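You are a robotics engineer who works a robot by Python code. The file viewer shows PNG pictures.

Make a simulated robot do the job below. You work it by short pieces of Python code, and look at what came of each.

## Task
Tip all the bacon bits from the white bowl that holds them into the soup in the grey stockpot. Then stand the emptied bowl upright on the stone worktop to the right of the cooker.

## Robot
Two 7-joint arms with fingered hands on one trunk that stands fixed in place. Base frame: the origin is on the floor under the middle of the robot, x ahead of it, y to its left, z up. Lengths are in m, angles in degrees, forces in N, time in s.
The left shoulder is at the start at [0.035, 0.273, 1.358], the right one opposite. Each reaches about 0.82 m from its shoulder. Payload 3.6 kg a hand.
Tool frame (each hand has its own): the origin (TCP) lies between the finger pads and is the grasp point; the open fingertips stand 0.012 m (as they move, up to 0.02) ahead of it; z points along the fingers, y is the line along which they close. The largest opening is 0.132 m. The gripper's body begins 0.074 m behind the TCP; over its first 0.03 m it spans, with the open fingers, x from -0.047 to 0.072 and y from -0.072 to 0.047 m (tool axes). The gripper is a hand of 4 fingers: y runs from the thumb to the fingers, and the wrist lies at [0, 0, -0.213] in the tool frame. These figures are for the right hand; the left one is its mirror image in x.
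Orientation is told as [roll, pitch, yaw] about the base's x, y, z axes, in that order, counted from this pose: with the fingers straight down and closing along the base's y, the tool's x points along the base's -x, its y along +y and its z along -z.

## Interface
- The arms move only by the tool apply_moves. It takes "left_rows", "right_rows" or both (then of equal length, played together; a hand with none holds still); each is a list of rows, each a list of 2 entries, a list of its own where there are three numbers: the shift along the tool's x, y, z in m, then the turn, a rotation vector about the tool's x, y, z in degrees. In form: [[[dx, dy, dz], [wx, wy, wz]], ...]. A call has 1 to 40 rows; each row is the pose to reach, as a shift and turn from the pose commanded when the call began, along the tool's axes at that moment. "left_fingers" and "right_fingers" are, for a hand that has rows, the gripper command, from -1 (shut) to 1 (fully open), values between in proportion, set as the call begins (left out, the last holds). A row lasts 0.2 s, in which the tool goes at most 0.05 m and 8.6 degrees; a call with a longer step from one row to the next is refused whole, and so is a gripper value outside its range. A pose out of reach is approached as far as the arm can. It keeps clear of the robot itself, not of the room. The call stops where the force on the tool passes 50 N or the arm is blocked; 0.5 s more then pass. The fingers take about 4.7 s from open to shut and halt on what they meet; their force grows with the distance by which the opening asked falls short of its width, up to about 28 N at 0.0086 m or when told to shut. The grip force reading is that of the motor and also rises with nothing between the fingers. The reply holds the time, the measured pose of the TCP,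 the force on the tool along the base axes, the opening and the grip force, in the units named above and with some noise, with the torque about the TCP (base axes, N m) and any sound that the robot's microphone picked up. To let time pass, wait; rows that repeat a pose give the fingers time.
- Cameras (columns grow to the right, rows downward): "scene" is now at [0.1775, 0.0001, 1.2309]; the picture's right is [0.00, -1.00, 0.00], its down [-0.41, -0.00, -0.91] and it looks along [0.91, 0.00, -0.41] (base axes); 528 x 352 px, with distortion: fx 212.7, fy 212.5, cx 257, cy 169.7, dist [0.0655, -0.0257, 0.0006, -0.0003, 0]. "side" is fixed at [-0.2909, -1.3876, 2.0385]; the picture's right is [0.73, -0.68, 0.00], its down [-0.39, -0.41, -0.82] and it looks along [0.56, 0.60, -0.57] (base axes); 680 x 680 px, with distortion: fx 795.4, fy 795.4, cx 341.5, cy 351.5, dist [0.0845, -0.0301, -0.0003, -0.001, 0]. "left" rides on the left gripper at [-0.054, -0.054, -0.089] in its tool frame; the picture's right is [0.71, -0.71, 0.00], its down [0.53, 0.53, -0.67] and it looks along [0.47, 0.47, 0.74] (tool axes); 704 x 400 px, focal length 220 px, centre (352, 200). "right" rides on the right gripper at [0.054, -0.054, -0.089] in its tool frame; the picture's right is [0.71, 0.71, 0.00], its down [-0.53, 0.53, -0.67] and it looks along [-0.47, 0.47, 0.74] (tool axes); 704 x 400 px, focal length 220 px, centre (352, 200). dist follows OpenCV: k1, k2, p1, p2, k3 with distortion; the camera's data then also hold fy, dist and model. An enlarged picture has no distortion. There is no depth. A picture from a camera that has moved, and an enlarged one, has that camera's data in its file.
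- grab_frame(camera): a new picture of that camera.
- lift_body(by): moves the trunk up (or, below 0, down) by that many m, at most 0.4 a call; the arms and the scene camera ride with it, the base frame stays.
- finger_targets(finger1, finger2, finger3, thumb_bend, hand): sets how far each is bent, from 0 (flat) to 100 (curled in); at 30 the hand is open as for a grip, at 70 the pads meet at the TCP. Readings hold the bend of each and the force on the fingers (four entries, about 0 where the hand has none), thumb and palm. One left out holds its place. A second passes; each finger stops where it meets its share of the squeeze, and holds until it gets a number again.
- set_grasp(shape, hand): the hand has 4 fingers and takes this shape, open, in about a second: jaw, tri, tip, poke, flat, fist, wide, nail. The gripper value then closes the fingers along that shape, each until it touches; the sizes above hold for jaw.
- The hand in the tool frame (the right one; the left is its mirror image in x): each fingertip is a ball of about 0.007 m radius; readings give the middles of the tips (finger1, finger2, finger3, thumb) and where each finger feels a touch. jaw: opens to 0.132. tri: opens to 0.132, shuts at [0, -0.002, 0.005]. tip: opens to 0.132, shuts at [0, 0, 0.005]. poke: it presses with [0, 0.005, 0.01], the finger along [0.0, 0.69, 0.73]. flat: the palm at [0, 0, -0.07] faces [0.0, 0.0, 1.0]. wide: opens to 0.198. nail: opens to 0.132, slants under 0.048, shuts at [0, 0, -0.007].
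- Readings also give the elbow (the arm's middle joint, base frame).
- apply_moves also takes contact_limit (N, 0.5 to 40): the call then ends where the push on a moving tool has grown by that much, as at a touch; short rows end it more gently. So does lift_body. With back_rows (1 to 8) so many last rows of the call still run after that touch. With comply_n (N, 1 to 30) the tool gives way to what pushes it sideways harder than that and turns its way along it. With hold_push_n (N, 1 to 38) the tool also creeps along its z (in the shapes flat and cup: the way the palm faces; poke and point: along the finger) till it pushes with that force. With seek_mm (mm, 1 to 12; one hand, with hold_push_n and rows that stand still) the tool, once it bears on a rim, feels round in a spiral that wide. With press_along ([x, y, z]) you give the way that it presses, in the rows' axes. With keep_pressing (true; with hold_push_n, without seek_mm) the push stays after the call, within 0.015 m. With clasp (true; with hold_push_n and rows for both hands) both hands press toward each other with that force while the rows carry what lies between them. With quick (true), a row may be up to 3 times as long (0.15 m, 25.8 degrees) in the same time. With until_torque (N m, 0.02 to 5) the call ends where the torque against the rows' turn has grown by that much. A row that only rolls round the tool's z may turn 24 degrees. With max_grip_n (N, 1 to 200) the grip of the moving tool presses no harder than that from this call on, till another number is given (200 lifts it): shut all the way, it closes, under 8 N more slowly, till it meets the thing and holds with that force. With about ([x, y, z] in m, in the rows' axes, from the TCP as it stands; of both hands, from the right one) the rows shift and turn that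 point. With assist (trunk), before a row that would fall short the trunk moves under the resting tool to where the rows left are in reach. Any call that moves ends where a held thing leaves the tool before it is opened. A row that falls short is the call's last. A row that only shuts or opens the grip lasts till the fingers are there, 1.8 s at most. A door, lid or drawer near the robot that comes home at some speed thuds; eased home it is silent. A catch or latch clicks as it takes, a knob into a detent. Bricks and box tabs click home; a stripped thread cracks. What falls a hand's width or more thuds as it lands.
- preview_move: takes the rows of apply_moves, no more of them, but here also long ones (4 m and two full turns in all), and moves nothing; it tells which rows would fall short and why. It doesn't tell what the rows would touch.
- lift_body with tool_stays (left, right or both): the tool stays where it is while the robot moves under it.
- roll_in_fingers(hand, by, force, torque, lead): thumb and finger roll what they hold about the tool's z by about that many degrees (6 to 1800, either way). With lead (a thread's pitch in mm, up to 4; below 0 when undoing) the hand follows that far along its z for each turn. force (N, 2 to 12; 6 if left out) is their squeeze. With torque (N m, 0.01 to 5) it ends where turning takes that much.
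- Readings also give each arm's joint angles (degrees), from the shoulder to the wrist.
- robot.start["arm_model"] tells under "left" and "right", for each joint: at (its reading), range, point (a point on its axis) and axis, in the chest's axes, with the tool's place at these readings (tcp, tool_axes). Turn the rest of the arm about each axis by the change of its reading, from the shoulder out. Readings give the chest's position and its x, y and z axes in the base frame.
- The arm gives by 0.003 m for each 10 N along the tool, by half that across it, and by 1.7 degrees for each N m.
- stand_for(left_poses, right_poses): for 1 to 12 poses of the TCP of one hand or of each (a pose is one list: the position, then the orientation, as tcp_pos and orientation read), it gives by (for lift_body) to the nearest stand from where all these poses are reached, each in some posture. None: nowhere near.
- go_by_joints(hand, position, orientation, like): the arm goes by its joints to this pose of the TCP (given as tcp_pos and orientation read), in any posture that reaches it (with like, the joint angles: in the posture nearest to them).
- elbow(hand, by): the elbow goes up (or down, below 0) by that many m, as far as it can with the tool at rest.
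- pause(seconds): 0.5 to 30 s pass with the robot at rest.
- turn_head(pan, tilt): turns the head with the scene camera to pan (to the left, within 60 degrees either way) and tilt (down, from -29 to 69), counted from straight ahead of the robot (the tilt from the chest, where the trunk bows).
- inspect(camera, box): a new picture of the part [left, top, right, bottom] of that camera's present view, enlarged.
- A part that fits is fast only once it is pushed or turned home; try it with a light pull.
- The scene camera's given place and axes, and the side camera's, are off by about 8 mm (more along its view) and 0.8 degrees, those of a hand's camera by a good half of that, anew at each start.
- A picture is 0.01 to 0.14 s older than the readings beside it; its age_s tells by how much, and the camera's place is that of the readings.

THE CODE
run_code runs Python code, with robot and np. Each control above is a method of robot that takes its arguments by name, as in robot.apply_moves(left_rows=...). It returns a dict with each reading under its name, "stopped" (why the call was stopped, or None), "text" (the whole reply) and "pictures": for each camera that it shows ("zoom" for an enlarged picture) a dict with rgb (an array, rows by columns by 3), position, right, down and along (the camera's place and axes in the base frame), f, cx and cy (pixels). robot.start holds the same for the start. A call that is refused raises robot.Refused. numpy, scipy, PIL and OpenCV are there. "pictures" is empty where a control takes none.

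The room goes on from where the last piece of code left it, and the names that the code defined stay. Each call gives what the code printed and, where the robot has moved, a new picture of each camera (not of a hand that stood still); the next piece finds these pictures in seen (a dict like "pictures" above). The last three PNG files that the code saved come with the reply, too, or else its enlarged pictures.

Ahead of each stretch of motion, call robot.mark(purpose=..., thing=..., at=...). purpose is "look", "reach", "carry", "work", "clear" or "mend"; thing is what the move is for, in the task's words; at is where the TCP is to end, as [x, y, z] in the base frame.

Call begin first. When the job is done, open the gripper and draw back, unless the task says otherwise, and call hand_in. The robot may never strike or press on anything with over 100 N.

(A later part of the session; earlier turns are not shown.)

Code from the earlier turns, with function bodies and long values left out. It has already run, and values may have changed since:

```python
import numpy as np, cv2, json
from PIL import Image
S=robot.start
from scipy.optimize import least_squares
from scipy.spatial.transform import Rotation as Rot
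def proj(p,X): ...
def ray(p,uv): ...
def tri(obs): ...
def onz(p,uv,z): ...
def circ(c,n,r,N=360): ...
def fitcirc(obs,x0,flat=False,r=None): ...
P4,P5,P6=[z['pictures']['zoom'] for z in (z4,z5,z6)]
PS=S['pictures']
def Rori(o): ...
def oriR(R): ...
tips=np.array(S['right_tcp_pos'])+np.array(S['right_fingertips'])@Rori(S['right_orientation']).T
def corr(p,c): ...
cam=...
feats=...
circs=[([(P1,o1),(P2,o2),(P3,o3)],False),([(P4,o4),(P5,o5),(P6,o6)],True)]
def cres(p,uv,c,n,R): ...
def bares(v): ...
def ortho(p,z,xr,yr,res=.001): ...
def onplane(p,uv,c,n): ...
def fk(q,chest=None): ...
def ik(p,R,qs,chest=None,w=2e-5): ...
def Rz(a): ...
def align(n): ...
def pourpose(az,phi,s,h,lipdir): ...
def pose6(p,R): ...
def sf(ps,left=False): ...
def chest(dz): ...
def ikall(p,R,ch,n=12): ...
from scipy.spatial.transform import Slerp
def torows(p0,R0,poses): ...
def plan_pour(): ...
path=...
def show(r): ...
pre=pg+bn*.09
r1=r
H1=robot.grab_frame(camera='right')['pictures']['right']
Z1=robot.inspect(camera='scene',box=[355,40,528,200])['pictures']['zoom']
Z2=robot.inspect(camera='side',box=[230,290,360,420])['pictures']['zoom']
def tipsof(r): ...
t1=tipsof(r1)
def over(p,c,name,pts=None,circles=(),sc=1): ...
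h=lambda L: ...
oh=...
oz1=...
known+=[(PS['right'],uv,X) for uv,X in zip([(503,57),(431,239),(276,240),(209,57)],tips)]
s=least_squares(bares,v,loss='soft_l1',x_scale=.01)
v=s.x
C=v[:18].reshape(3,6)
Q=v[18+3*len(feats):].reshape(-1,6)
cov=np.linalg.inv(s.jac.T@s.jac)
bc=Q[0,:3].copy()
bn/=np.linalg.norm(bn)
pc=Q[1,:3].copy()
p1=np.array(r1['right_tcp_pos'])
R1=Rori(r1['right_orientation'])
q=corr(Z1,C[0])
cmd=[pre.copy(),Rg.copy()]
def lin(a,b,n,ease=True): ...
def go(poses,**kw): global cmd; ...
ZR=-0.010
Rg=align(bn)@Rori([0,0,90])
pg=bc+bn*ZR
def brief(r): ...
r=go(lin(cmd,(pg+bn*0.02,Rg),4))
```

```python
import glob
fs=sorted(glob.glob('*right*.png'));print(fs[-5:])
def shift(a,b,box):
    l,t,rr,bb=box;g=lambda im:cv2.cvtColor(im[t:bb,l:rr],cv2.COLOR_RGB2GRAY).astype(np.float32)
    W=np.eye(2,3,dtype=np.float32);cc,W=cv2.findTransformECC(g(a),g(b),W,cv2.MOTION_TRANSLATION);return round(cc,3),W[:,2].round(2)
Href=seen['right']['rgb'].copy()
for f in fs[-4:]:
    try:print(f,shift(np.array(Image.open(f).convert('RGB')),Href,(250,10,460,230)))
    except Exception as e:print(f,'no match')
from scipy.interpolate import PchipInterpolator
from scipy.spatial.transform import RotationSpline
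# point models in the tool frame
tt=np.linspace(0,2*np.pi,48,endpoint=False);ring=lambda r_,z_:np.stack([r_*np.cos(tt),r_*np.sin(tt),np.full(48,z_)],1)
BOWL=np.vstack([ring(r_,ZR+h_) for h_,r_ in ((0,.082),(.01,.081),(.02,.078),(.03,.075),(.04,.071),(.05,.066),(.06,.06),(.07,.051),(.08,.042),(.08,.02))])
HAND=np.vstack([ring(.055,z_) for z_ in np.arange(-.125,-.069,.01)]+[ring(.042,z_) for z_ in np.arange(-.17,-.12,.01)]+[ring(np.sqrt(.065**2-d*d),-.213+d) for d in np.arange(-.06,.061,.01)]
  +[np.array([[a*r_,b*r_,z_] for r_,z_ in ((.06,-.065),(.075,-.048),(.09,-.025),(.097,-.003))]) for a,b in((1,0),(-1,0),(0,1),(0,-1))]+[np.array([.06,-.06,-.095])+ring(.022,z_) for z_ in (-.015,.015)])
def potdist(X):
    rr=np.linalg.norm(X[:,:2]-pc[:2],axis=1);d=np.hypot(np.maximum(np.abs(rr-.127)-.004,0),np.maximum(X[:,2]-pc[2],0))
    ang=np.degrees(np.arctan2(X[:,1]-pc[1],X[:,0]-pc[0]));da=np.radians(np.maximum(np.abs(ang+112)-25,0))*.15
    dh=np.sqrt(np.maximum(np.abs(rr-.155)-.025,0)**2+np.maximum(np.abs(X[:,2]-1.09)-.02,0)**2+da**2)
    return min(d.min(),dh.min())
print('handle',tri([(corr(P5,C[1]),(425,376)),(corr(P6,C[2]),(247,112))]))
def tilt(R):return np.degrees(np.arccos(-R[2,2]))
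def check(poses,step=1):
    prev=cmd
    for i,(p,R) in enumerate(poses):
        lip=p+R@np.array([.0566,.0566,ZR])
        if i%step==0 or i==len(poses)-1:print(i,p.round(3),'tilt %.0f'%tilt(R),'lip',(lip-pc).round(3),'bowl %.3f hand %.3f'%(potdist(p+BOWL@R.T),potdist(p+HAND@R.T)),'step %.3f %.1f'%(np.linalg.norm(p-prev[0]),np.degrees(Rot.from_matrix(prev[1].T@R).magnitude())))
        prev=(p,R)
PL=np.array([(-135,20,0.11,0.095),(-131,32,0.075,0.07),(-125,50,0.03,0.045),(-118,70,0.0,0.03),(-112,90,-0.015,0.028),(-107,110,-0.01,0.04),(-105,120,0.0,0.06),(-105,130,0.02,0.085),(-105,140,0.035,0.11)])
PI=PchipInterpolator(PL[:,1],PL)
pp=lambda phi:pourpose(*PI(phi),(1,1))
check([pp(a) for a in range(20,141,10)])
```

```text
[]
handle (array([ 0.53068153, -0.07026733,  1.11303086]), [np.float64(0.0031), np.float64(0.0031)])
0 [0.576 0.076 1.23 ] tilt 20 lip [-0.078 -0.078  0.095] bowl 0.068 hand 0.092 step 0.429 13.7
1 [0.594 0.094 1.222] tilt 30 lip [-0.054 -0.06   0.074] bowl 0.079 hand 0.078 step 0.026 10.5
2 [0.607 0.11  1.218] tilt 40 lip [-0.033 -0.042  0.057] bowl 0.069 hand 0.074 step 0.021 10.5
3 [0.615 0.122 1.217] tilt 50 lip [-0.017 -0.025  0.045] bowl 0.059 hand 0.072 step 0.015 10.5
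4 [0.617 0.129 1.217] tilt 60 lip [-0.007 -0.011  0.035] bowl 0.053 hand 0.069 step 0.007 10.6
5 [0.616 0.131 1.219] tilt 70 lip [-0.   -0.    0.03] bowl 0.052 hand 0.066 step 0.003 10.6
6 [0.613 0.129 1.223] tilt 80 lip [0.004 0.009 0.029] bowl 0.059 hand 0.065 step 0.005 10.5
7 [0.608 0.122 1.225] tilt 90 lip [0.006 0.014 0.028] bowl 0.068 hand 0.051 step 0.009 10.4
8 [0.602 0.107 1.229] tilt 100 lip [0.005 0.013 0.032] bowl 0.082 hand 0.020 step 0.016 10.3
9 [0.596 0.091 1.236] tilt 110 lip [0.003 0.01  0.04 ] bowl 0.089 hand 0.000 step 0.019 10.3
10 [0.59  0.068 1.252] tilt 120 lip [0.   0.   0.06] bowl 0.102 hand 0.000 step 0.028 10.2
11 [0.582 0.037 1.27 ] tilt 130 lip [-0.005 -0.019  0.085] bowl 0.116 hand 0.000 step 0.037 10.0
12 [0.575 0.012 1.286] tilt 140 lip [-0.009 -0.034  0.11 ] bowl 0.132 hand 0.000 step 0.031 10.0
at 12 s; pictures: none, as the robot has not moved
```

```python
HAND=np.vstack([ring(.052,z_) for z_ in np.arange(-.12,-.069,.01)]+[ring(.037,z_) for z_ in np.arange(-.17,-.12,.01)]+[ring(np.sqrt(.056**2-d*d),-.213+d) for d in np.arange(-.05,.051,.01)]
  +[np.array([[a*r_,b*r_,z_] for r_,z_ in ((.06,-.065),(.075,-.048),(.09,-.025),(.097,-.003))]) for a,b in((1,0),(-1,0),(0,1),(0,-1))]+[np.array([.06,-.06,-.095])+ring(.022,z_) for z_ in (-.015,.015)])
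def potdist(X):
    rr=np.linalg.norm(X[:,:2]-pc[:2],axis=1);d=np.hypot(np.maximum(np.abs(rr-.127)-.004,0),np.maximum(X[:,2]-pc[2],0))
    ang=np.degrees(np.arctan2(X[:,1]-pc[1],X[:,0]-pc[0]));da=np.radians(np.maximum(np.abs(ang+112)-22,0))*.15
    dh=np.sqrt(np.maximum(np.abs(rr-.16)-.03,0)**2+np.maximum(np.abs(X[:,2]-1.095)-.022,0)**2+da**2)
    return min(d.min(),dh.min())
PL=np.array([(-135,20,0.11,0.095),(-131,32,0.07,0.07),(-125,50,0.025,0.04),(-118,70,-0.005,0.025),(-112,90,-0.02,0.025),(-109,100,-0.018,0.038),(-107,110,-0.01,0.068),(-105,120,0.003,0.10),(-105,130,0.02,0.128),(-105,140,0.035,0.16)])
PI=PchipInterpolator(PL[:,1],PL)
def spline(way,n,w=0.003):
    P=np.array([a[0] for a in way]);Rs=Rot.from_matrix([a[1] for a in way])
    d=np.hypot(np.linalg.norm(np.diff(P,axis=0),axis=1),w*np.degrees((Rs[:-1].inv()*Rs[1:]).magnitude()));s=np.r_[0,np.cumsum(d)]
    t=(np.arange(n)+.5)/n;vv=np.minimum(1,np.minimum(t,1-t)/.22);u=np.cumsum(vv)/vv.sum()*s[-1];u[-1]=s[-1]
    rv=PchipInterpolator(s,(Rs[0].inv()*Rs).as_rotvec())(u)
    return list(zip(PchipInterpolator(s,P)(u),(Rs[0]*Rot.from_rotvec(rv)).as_matrix()))
carry=spline([tuple(cmd),(np.array([0.55,-0.285,1.13]),Rg),(np.array([0.545,-0.2,1.215]),Rg),(np.array([0.555,-0.05,1.232]),pourpose(-138,17,0,0,(1,1))[1]),pp(30)],24)
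check(carry,2)
check([pp(a) for a in range(30,141,10)])
print(robot.preview_move(right_rows=torows(*cmd,carry+[pp(a) for a in range(40,141,10)]))['text'])
```

```text
0 [ 0.561 -0.302  1.03 ] tilt 15 lip [-0.094 -0.457 -0.093] bowl 0.134 hand 0.122 step 0.003 0.0
2 [ 0.558 -0.301  1.054] tilt 15 lip [-0.097 -0.456 -0.069] bowl 0.130 hand 0.116 step 0.015 0.0
4 [ 0.553 -0.294  1.097] tilt 15 lip [-0.103 -0.449 -0.026] bowl 0.123 hand 0.109 step 0.025 0.0
6 [ 0.549 -0.277  1.148] tilt 15 lip [-0.107 -0.432  0.025] bowl 0.113 hand 0.099 step 0.027 0.0
8 [ 0.546 -0.236  1.196] tilt 15 lip [-0.11  -0.391  0.073] bowl 0.091 hand 0.098 step 0.032 0.0
10 [ 0.545 -0.187  1.218] tilt 15 lip [-0.111 -0.341  0.095] bowl 0.064 hand 0.105 step 0.025 0.3
12 [ 0.548 -0.132  1.227] tilt 15 lip [-0.109 -0.285  0.101] bowl 0.040 hand 0.120 step 0.029 2.6
14 [ 0.553 -0.073  1.232] tilt 16 lip [-0.105 -0.225  0.102] bowl 0.036 hand 0.101 step 0.029 2.8
16 [ 0.56  -0.019  1.232] tilt 19 lip [-0.097 -0.17   0.098] bowl 0.035 hand 0.097 step 0.027 2.0
18 [0.574 0.035 1.229] tilt 23 lip [-0.08  -0.118  0.09 ] bowl 0.047 hand 0.086 step 0.028 2.6
20 [0.589 0.075 1.226] tilt 28 lip [-0.062 -0.078  0.08 ] bowl 0.069 hand 0.079 step 0.019 2.2
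22 [0.596 0.095 1.223] tilt 30 lip [-0.052 -0.059  0.075] bowl 0.081 hand 0.079 step 0.008 1.0
23 [0.597 0.097 1.222] tilt 30 lip [-0.051 -0.057  0.074] bowl 0.081 hand 0.079 step 0.003 0.3
0 [0.597 0.097 1.222] tilt 30 lip [-0.051 -0.057  0.074] bowl 0.081 hand 0.079 step 0.446 22.2
1 [0.611 0.114 1.216] tilt 40 lip [-0.03  -0.038  0.055] bowl 0.064 hand 0.073 step 0.022 10.5
2 [0.618 0.126 1.212] tilt 50 lip [-0.014 -0.021  0.04 ] bowl 0.052 hand 0.069 step 0.015 10.5
3 [0.62  0.133 1.211] tilt 60 lip [-0.004 -0.007  0.03 ] bowl 0.046 hand 0.065 step 0.007 10.6
4 [0.618 0.135 1.214] tilt 70 lip [0.002 0.004 0.025] bowl 0.045 hand 0.062 step 0.004 10.6
5 [0.615 0.133 1.219] tilt 80 lip [0.006 0.014 0.025] bowl 0.054 hand 0.061 step 0.006 10.5
6 [0.61  0.126 1.222] tilt 90 lip [0.007 0.019 0.025] bowl 0.062 hand 0.049 step 0.009 10.4
7 [0.603 0.112 1.236] tilt 100 lip [0.006 0.017 0.038] bowl 0.084 hand 0.027 step 0.021 10.4
8 [0.596 0.091 1.264] tilt 110 lip [0.003 0.01  0.068] bowl 0.110 hand 0.021 step 0.036 10.2
9 [0.59  0.065 1.292] tilt 120 lip [-0.001 -0.003  0.1  ] bowl 0.134 hand 0.018 step 0.038 10.2
10 [0.582 0.037 1.313] tilt 130 lip [-0.005 -0.019  0.128] bowl 0.154 hand 0.014 step 0.036 10.0
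11 [0.575 0.012 1.336] tilt 140 lip [-0.009 -0.034  0.16 ] bowl 0.178 hand 0.012 step 0.035 10.0
every row is in reach
right fingertips at the last pose, as now bent (base frame): [[0.646, 0.039, 1.294], [0.529, 0.07, 1.297], [0.505, -0.019, 1.373], [0.621, -0.051, 1.373]]
at 12 s; pictures: scene, side
```

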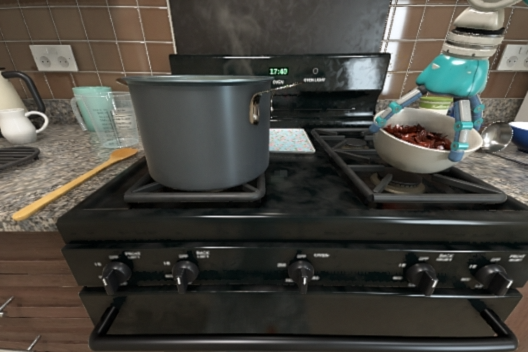

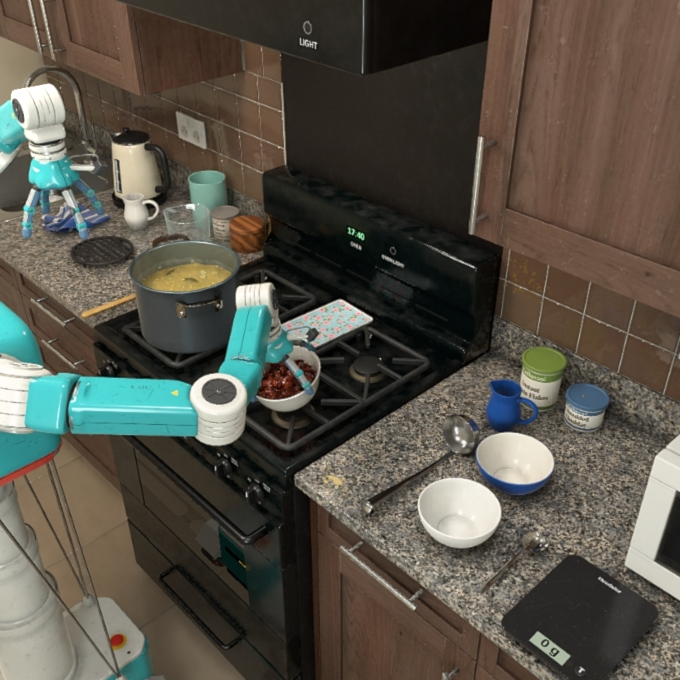

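```python
r=robot.pause(seconds=1.5);brief(r)
im=robot.grab_frame(camera='right')['pictures']['right']['rgb']
cc,d=shift(Href,im,(250,10,460,230));print(cc,d)
if np.linalg.norm(d)<0.25:
    r=go(carry);brief(r)
    print(shift(Href,robot.grab_frame(camera='right')['pictures']['right']['rgb'],(250,10,460,230)))
```

```text
stopped None
time_s 13.9
right_tcp_pos [0.5622, -0.302, 1.0271]
right_orientation [-15.0, -0.2, 89.8]
right_ft_force [0.0, 0.1, -3.9]
right_mean force [-0.05, -0.24, -4.89]
right_ft_torque [-0.01, 0.06, 0.0]
right_grip_width 0.1546
right_finger forces [25.2, 27.0, 26.1, 0.1, 30.1, 0.1]
right_fingertips [[0.0868, 0.0004, -0.0043], [0.0008, 0.084, -0.0017], [-0.0853, 0.0001, -0.003], [-0.0001, -0.0854, -0.0034]]
right_touch [[0.0821, -0.0017, -0.0078], [-0.0005, 0.08, -0.0079], [-0.0802, -0.0007, -0.0085], [0.0001, -0.0822, -0.0079]]
right_joint angles [63.8, 55.9, -50.4, 90.0, -109.0, 88.0, 43.1]
right_elbow [0.28, -0.4771, 1.1928]
chest position [0.0038, -0.0007, 1.2234]
0.999 [-0.03 -0.02]
stopped None
time_s 19.2
right_tcp_pos [0.597, 0.0977, 1.223]
right_orientation [-22.0, -20.4, 97.3]
right_ft_force [-0.3, -0.1, -4.9]
right_ft_torque [-0.08, 0.07, 0.01]
right_grip_width 0.1542
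right_finger forces [24.9, 24.9, 26.4, 0.0, 32.2, 0.1]
right_fingertips [[0.0868, 0.0004, -0.0043], [0.0002, 0.0837, -0.0023], [-0.0853, 0.0001, -0.003], [-0.0001, -0.0854, -0.0034]]
right_touch [[0.0818, -0.0014, -0.0075], [0.0001, 0.0793, -0.0089], [-0.0815, -0.0008, -0.0085], [0.0006, -0.0809, -0.008]]
right_joint angles [106.5, 8.8, -57.6, 37.3, -94.1, 77.7, 48.0]
right_elbow [0.3303, -0.1756, 1.3252]
chest position [0.0041, 0.0001, 1.2248]
(0.765, array([1.91, 0.4 ], dtype=float32))
at 20 s; pictures: scene, right, side
```

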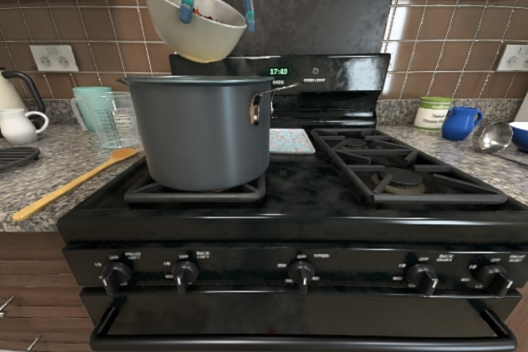

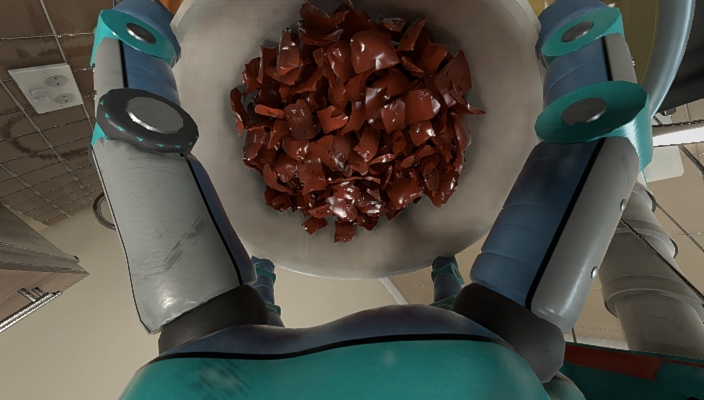

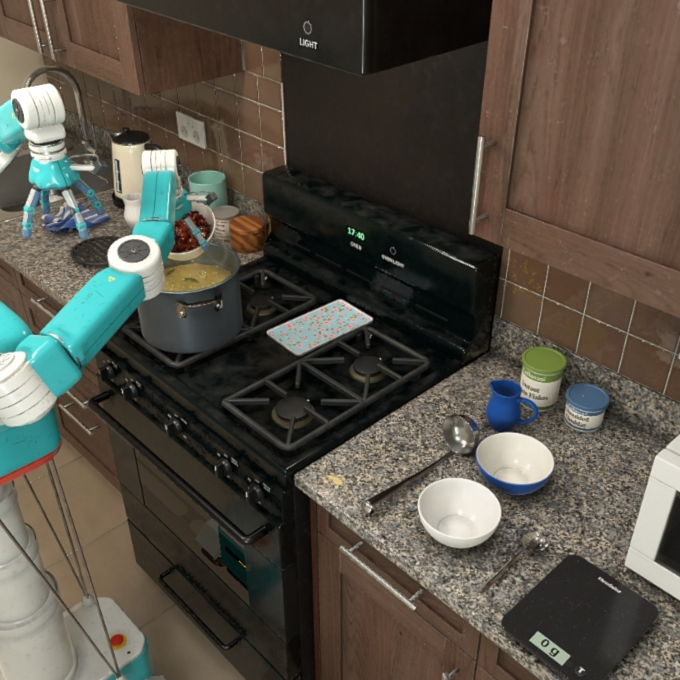

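```python
Zb=robot.inspect(camera='scene',box=[130,0,310,110])['pictures']['zoom'];rb=r
def ramp(a,b,n,e=.15):
    t=(np.arange(n)+.5)/n;vv=np.minimum(1,np.minimum(t,1-t)/e);return a+(b-a)*np.cumsum(vv)/vv.sum()
pour1=[pp(a) for a in ramp(30,90,24)]
pv=robot.preview_move(right_rows=torows(*cmd,pour1+[pp(a) for a in range(95,131,5)]))['text'];print(pv)
if pv.startswith('every'):
    robot.mark(purpose='work',thing='tip the bacon bits into the soup in the grey stockpot',at=pour1[-1][0].round(3).tolist())
    r=go(pour1);brief(r);print(r['text'][-300:])
    robot.inspect(camera='side',box=[110,170,270,330])
```

```text
every row is in reach
right fingertips at the last pose, as now bent (base frame): [[0.651, 0.056, 1.263], [0.534, 0.087, 1.266], [0.513, 0.013, 1.357], [0.63, -0.019, 1.358]]
stopped None
time_s 25.7
right_tcp_pos [0.6094, 0.1278, 1.2225]
right_orientation [-89.9, -45.1, 157.9]
right_ft_force [-0.1, -0.3, -4.9]
right_ft_torque [-0.09, 0.07, -0.01]
right_grip_width 0.1531
right_finger forces [28.9, 29.5, 28.8, 0.0, 33.4, 0.0]
right_fingertips [[0.0863, -0.0001, -0.0037], [0.0003, 0.0829, -0.002], [-0.0853, 0.0001, -0.003], [-0.0001, -0.0854, -0.0034]]
right_touch [[0.0815, -0.001, -0.0082], [0.0004, 0.0799, -0.008], [-0.0802, -0.0009, -0.0093], [-0.0002, -0.0819, -0.0076]]
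right_joint angles [69.4, 14.4, -39.2, 68.2, -84.4, 25.5, 8.3]
right_elbow [0.337, -0.2739, 1.1438]
chest position [0.0042, -0.0, 1.2248]

right_elbow: [0.337, -0.2739, 1.1438]
right joints allow a turn about the tool's z of: [270.0, -180.0]
trunk travel left (down, up): [-0.502, 0.174]
chest position: [0.0042, -0.0, 1.2248]
chest axes: [[0.9999, 0.0, -0.0112], [0.0, 1.0, -0.0001], [0.0112, 0.0001, 0.9999]]
head pan, tilt: [0.1, 24.2]
at 26 s; pictures: scene, right, side, 132_zoom.png, 135_zoom.png
```

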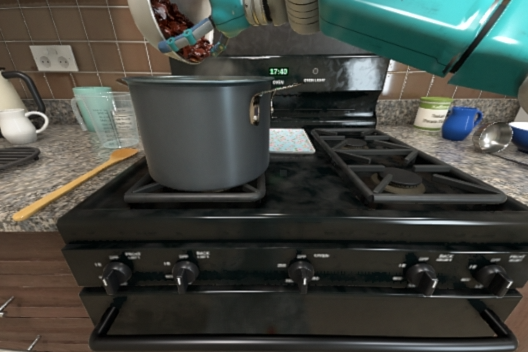

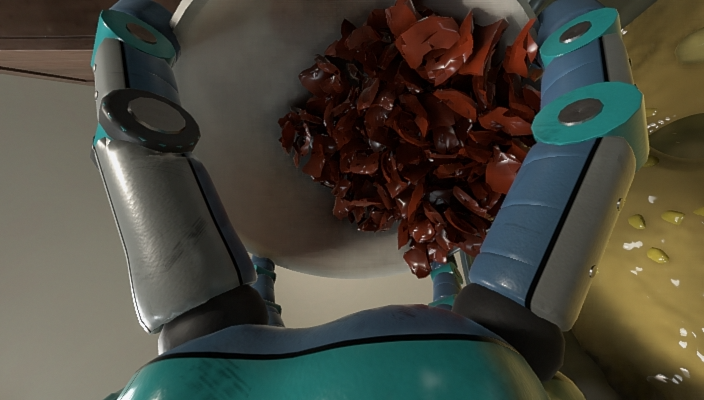

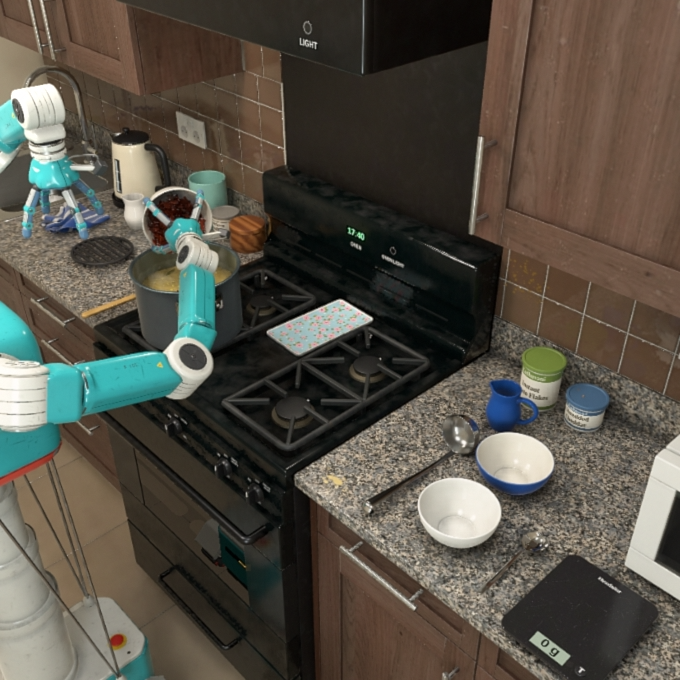

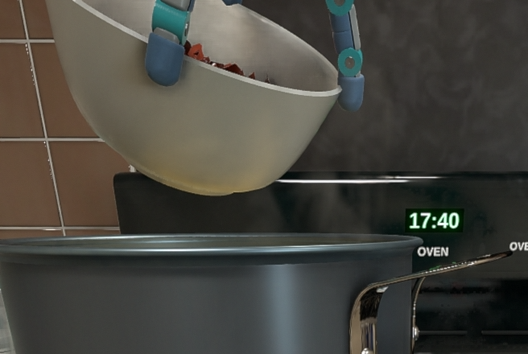

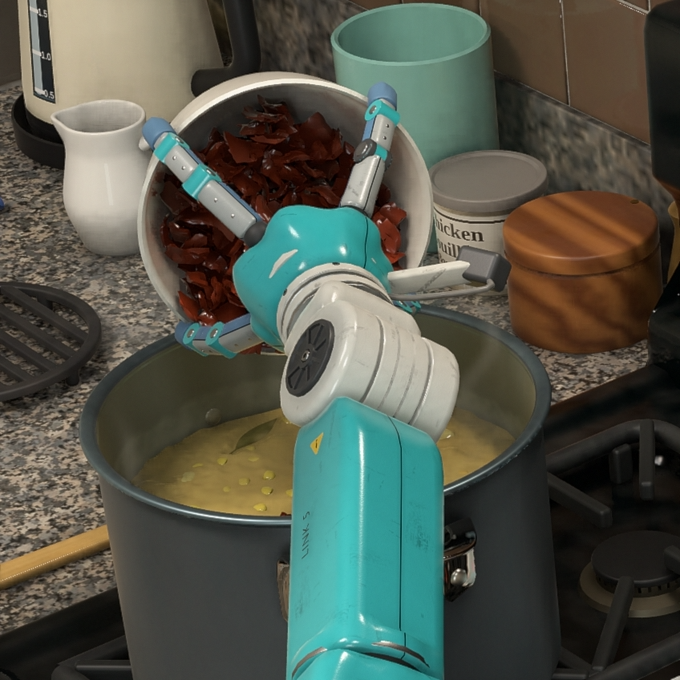

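```python
Zc=robot.inspect(camera='scene',box=[120,0,270,100])['pictures']['zoom']
Zd=robot.inspect(camera='scene',box=[220,0,370,100])['pictures']['zoom']
p,R=np.array(r['right_tcp_pos']),Rori(r['right_orientation'])
im=cv2.resize(Zd['rgb'],None,fx=2,fy=2)
for u in proj(corr(Zd,C[0]),np.vstack([p+HAND@R.T,[[0.5307,-0.0703,1.113]]])):cv2.circle(im,(int(2*u[0]),int(2*u[1])),1,(255,0,0),-1)
Image.fromarray(im).save('a.png');over(Zc,C[0],'b.png',None,[(pc,[0,0,1],.1307),(p+R[:,2]*ZR,R[:,2],.0814)],2)
```

```text
at 27 s; pictures: a.png, b.png
```

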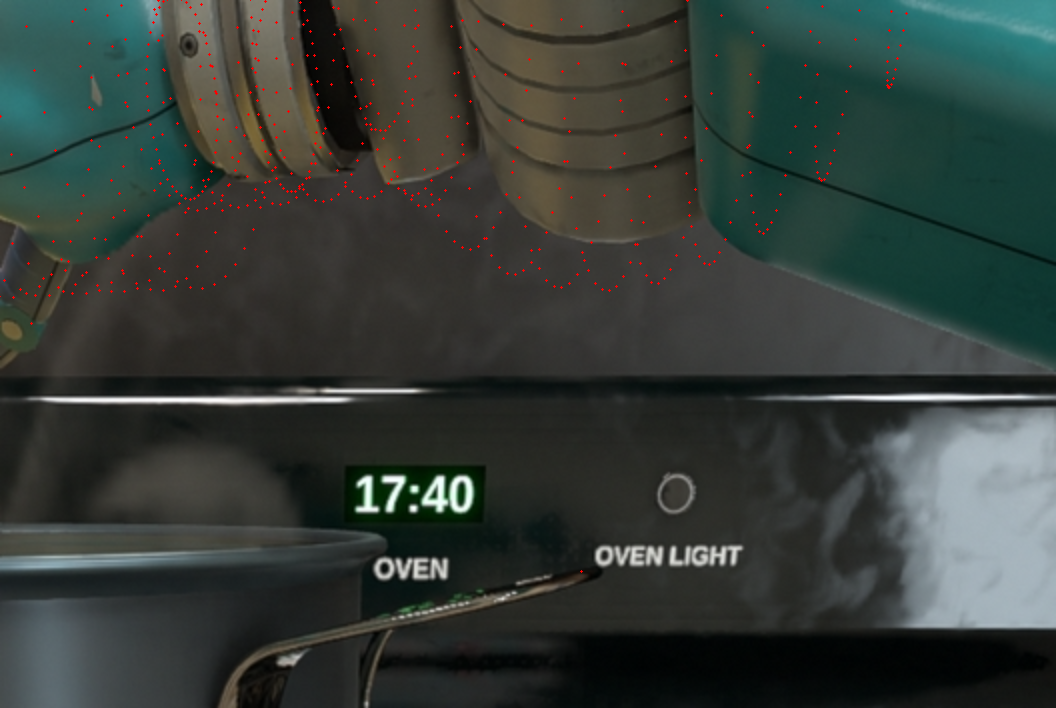

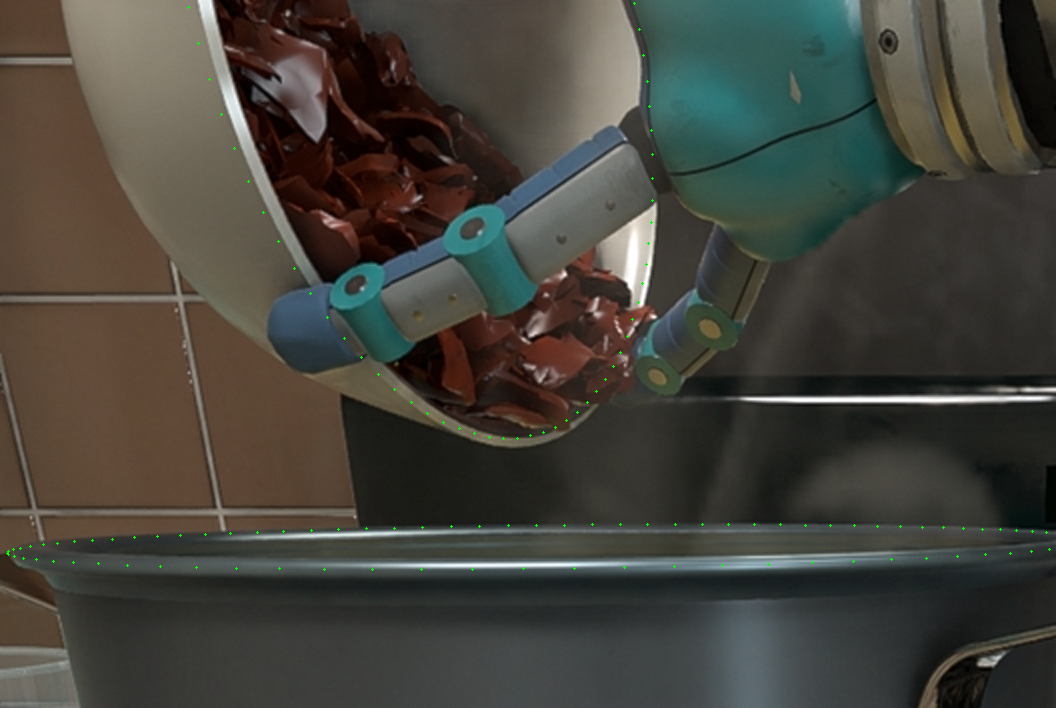

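```python
PL=np.array([(-135,20,0.11,0.095),(-131,32,0.07,0.07),(-125,50,0.025,0.04),(-118,70,-0.005,0.025),(-112,90,-0.02,0.025),(-109,100,-0.022,0.031),(-107,110,-0.02,0.06),(-105,120,-0.012,0.094),(-105,130,0.0,0.124),(-105,140,0.01,0.158)])
PI=PchipInterpolator(PL[:,1],PL)
check([pp(a) for a in range(90,141,5)])
pour2=[pp(a) for a in ramp(90,112,16)]
robot.mark(purpose='work',thing='tip the bacon bits into the soup in the grey stockpot',at=pour2[-1][0].round(3).tolist())
r=go(pour2);brief(r);print([k for k in r if k not in S])
robot.inspect(camera='side',box=[110,170,270,330]);robot.inspect(camera='scene',box=[130,0,350,120]);
```

```text
0 [0.61  0.126 1.222] tilt 90 lip [0.007 0.019 0.025] bowl 0.062 hand 0.049 step 0.000 0.0
1 [0.607 0.121 1.225] tilt 95 lip [0.007 0.02  0.027] bowl 0.068 hand 0.033 step 0.006 5.2
2 [0.604 0.115 1.229] tilt 100 lip [0.007 0.021 0.031] bowl 0.076 hand 0.019 step 0.008 5.2
3 [0.602 0.108 1.24 ] tilt 105 lip [0.007 0.02  0.043] bowl 0.090 hand 0.012 step 0.014 5.1
4 [0.599 0.1   1.256] tilt 110 lip [0.006 0.019 0.06 ] bowl 0.103 hand 0.011 step 0.018 5.1
5 [0.596 0.091 1.271] tilt 115 lip [0.005 0.016 0.077] bowl 0.116 hand 0.010 step 0.018 5.2
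6 [0.593 0.08  1.286] tilt 120 lip [0.003 0.012 0.094] bowl 0.129 hand 0.008 step 0.019 5.1
7 [0.59  0.068 1.298] tilt 125 lip [0.002 0.006 0.109] bowl 0.142 hand 0.005 step 0.017 5.0
8 [0.587 0.056 1.309] tilt 130 lip [0.    0.    0.124] bowl 0.153 hand 0.002 step 0.017 5.0
9 [0.584 0.045 1.321] tilt 135 lip [-0.001 -0.005  0.14 ] bowl 0.167 hand 0.003 step 0.017 5.0
10 [0.582 0.036 1.334] tilt 140 lip [-0.003 -0.01   0.158] bowl 0.181 hand 0.001 step 0.016 5.0
stopped None
time_s 30.0
right_tcp_pos [0.5983, 0.0957, 1.2614]
right_orientation [-119.7, -40.9, -175.8]
right_ft_force [-0.7, -0.2, -3.4]
right_ft_torque [-0.06, 0.04, 0.0]
right_grip_width 0.1531
right_finger forces [28.6, 29.4, 29.0, 0.0, 33.5, 0.0]
right_fingertips [[0.0863, -0.0001, -0.0037], [0.0003, 0.0829, -0.002], [-0.0853, 0.0001, -0.003], [-0.0001, -0.0854, -0.0034]]
right_touch [[0.0818, -0.0006, -0.0082], [0.0003, 0.0784, -0.008], [-0.0798, -0.0008, -0.0075], [-0.0003, -0.0823, -0.0073]]
right_joint angles [59.0, 2.2, -15.8, 65.2, -63.2, 36.4, -30.7]
right_elbow [0.3077, -0.2308, 1.0831]
chest position [0.0041, -0.0002, 1.2248]
['right_touch', "right joints allow a turn about the tool's z of"]
at 31 s; pictures: scene, right, side, 140_zoom.png, 141_zoom.png
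```

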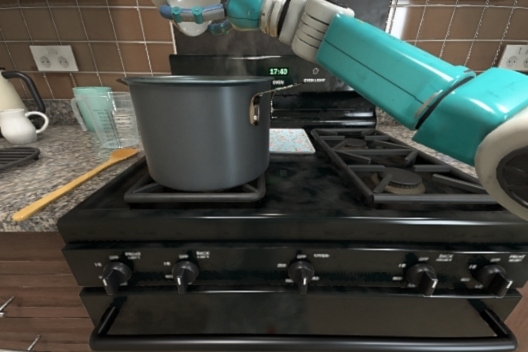

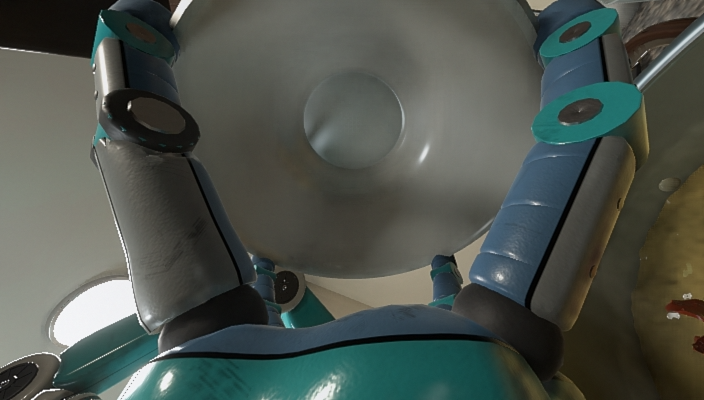

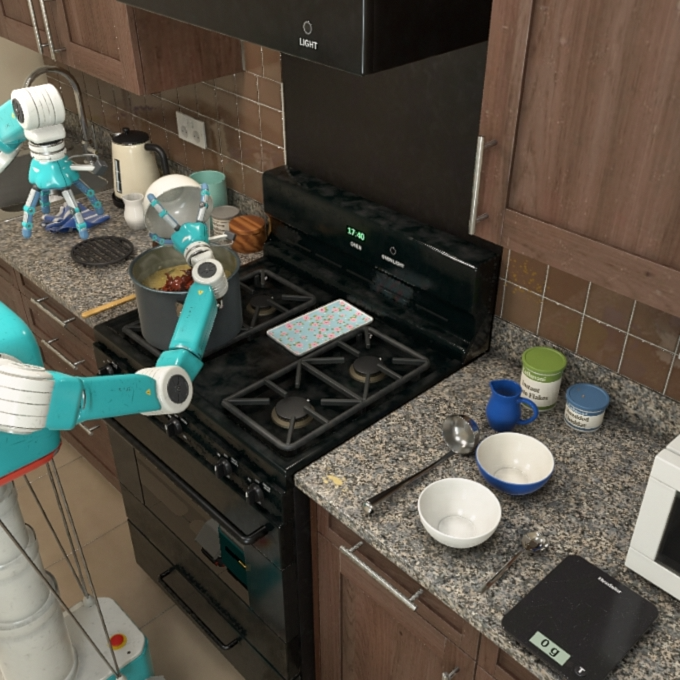

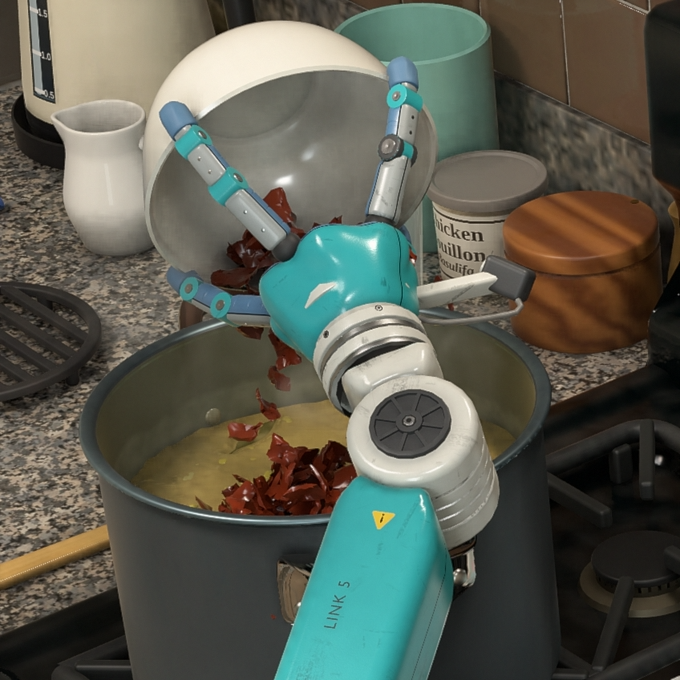

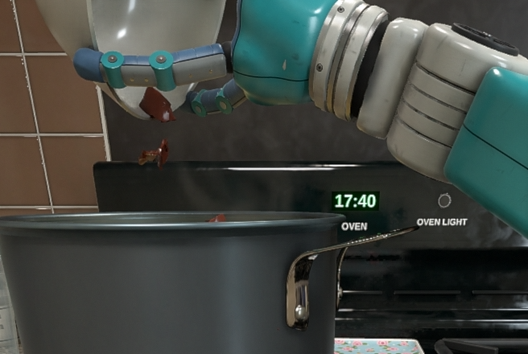

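```python
robot.inspect(camera='side',box=[120,170,255,305]);robot.inspect(camera='scene',box=[145,0,255,70]);robot.inspect(camera='right',box=[380,0,704,330]);
```

```text
at 35 s; pictures: 143_zoom.png, 144_zoom.png, 145_zoom.png
```

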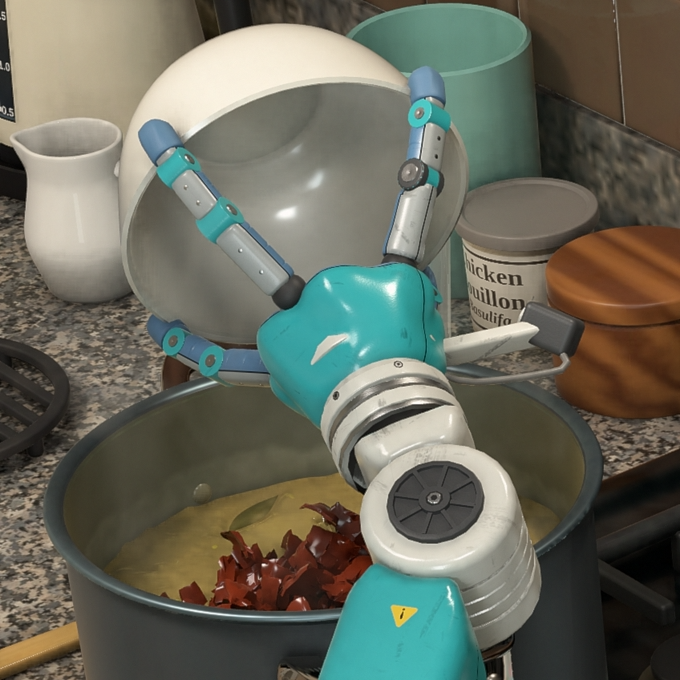

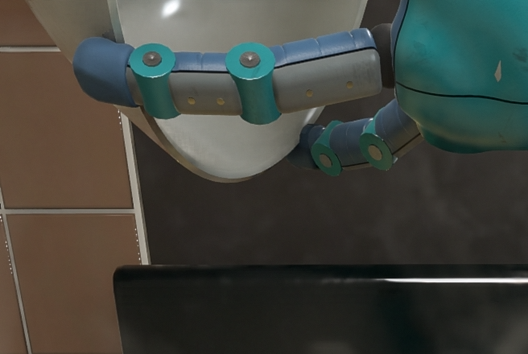

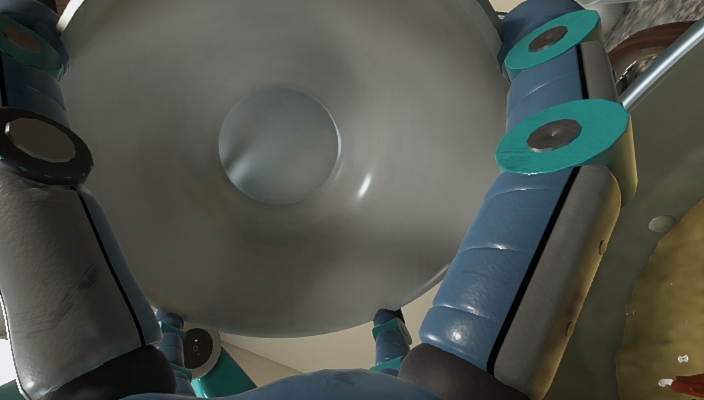

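```python
p,R=np.array(rb['right_tcp_pos']),Rori(rb['right_orientation'])
over(Zb,C[0],'a.png',None,[(p+R[:,2]*ZR,R[:,2],.0814),(p+R[:,2]*(ZR+.078),R[:,2],.028)],2)
Rp=Rori([0,0,90])
def back_path(tx,ty,n=38):
    return spline([tuple(cmd),pourpose(-113,85,0.025,0.075,(1,1)),(np.array([0.565,-0.06,1.25]),pourpose(-125,48,0,0,(1,1))[1]),(np.array([0.545,-0.24,1.19]),align(np.array([-.33,-.17,.9286]))@Rp),(np.array([0.535,-0.46,1.08]),align(np.array([-.1,0,.995]))@Rp),(np.array([tx,ty,1.01]),Rp)],n,w=.005)
for tx,ty in ((0.545,-0.545),(0.552,-0.545),(0.56,-0.545)):
    bp=back_path(tx,ty)
    print(tx,robot.preview_move(right_rows=torows(*cmd,bp+[(np.array([tx,ty,0.975]),Rp)]))['text'])
check(bp,2)
```

```text
0.545 every row is in reach
right fingertips at the last pose, as now bent (base frame): [[0.545, -0.631, 0.979], [0.462, -0.545, 0.977], [0.545, -0.46, 0.978], [0.631, -0.545, 0.978]]
0.552 every row is in reach
right fingertips at the last pose, as now bent (base frame): [[0.552, -0.631, 0.979], [0.469, -0.545, 0.977], [0.552, -0.46, 0.978], [0.638, -0.545, 0.978]]
0.56 every row is in reach
right fingertips at the last pose, as now bent (base frame): [[0.56, -0.631, 0.979], [0.477, -0.545, 0.977], [0.56, -0.46, 0.978], [0.646, -0.545, 0.978]]
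0 [0.598 0.097 1.262] tilt 112 lip [0.005 0.018 0.067] bowl 0.108 hand 0.012 step 0.000 0.4
2 [0.598 0.097 1.264] tilt 108 lip [0.004 0.013 0.067] bowl 0.109 hand 0.026 step 0.001 2.2
4 [0.598 0.096 1.267] tilt 101 lip [0.001 0.003 0.069] bowl 0.111 hand 0.054 step 0.002 3.8
6 [0.596 0.094 1.27 ] tilt 92 lip [-0.005 -0.011  0.073] bowl 0.113 hand 0.092 step 0.002 5.2
8 [0.594 0.087 1.271] tilt 81 lip [-0.014 -0.032  0.076] bowl 0.110 hand 0.099 step 0.005 5.9
10 [0.587 0.055 1.267] tilt 70 lip [-0.029 -0.076  0.078] bowl 0.087 hand 0.088 step 0.019 5.6
12 [0.577 0.006 1.261] tilt 60 lip [-0.047 -0.134  0.079] bowl 0.069 hand 0.086 step 0.027 5.2
14 [ 0.567 -0.047  1.252] tilt 51 lip [-0.064 -0.193  0.08 ] bowl 0.057 hand 0.085 step 0.026 4.9
16 [ 0.56  -0.093  1.242] tilt 42 lip [-0.078 -0.245  0.079] bowl 0.045 hand 0.089 step 0.024 4.9
18 [ 0.554 -0.142  1.227] tilt 33 lip [-0.091 -0.296  0.074] bowl 0.043 hand 0.110 step 0.026 4.8
20 [ 0.549 -0.194  1.208] tilt 26 lip [-0.102 -0.348  0.065] bowl 0.059 hand 0.118 step 0.028 4.0
22 [ 0.545 -0.247  1.187] tilt 21 lip [-0.109 -0.401  0.052] bowl 0.096 hand 0.111 step 0.029 2.7
24 [ 0.541 -0.303  1.163] tilt 17 lip [-0.114 -0.458  0.035] bowl 0.144 hand 0.135 step 0.032 2.5
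26 [ 0.538 -0.363  1.135] tilt 12 lip [-0.118 -0.517  0.013] bowl 0.196 hand 0.181 step 0.033 2.4
28 [ 0.536 -0.421  1.104] tilt 8 lip [-0.121 -0.576 -0.012] bowl 0.252 hand 0.237 step 0.033 2.0
30 [ 0.536 -0.473  1.071] tilt 5 lip [-0.12  -0.628 -0.041] bowl 0.303 hand 0.288 step 0.028 1.5
32 [ 0.545 -0.509  1.043] tilt 3 lip [-0.11  -0.664 -0.067] bowl 0.338 hand 0.324 step 0.022 1.1
34 [ 0.555 -0.532  1.022] tilt 1 lip [-0.101 -0.687 -0.086] bowl 0.363 hand 0.349 step 0.014 0.7
36 [ 0.559 -0.544  1.011] tilt 0 lip [-0.096 -0.699 -0.096] bowl 0.375 hand 0.361 step 0.006 0.3
code17:24: RuntimeWarning: invalid value encountered in arccos
  def tilt(R):return np.degrees(np.arccos(-R[2,2]))
37 [ 0.56  -0.545  1.01 ] tilt nan lip [-0.095 -0.7   -0.097] bowl 0.376 hand 0.363 step 0.002 0.1
at 39 s; pictures: scene, side, a.png
```

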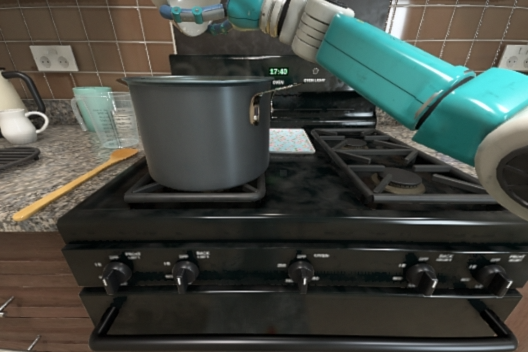

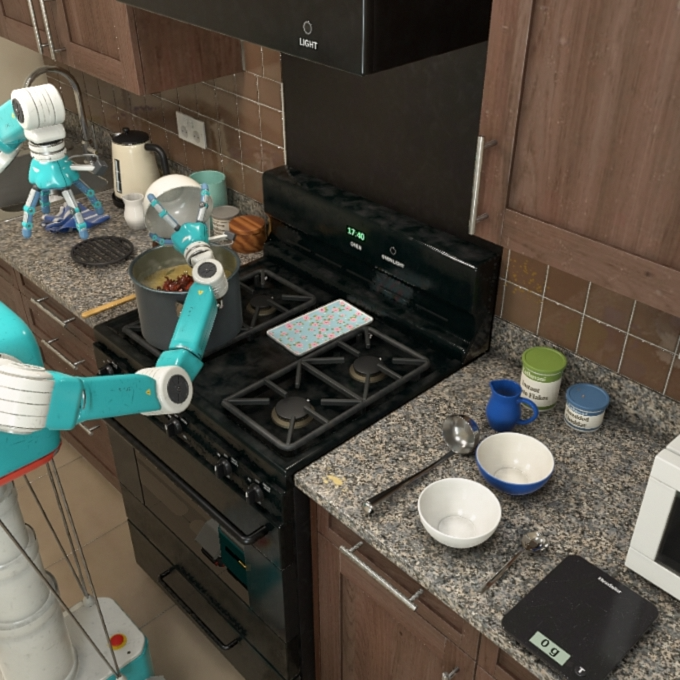

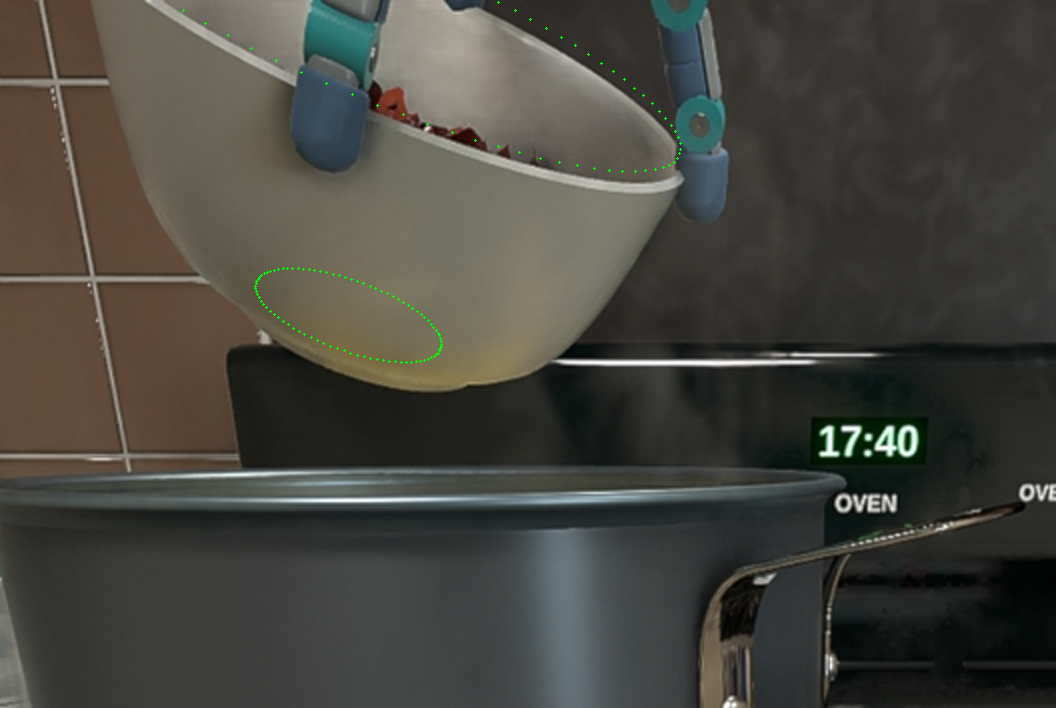

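```python
TX,TY=0.558,-0.545
bp=back_path(TX,TY,36)
robot.mark(purpose='carry',thing='emptied white bowl to the stone worktop right of the cooker',at=[TX,TY,0.988])
r=go(bp);brief(r)
Ze=robot.inspect(camera='side',box=[280,360,460,540])['pictures']['zoom']
robot.inspect(camera='side',box=[80,210,330,460]);
```

```text
stopped None
time_s 48.1
right_tcp_pos [0.558, -0.5467, 1.0104]
right_orientation [0.0, 0.2, 90.0]
right_ft_force [-0.3, 0.5, -3.4]
right_ft_torque [0.01, 0.04, 0.01]
right_grip_width 0.1531
right_finger forces [28.6, 29.9, 28.9, 0.0, 33.7, 0.1]
right_fingertips [[0.0863, -0.0001, -0.0037], [0.0003, 0.0829, -0.002], [-0.0853, 0.0001, -0.003], [-0.0001, -0.0854, -0.0034]]
right_touch [[0.0816, -0.0004, -0.0071], [0.0003, 0.0789, -0.0079], [-0.0806, -0.0014, -0.0083], [-0.0002, -0.0819, -0.0066]]
right_joint angles [71.7, 62.4, -67.2, 43.3, -88.6, 87.7, -4.8]
right_elbow [0.2714, -0.4929, 1.2334]
chest position [0.0044, 0.001, 1.2252]
at 49 s; pictures: scene, right, side, 151_zoom.png, 152_zoom.png
```

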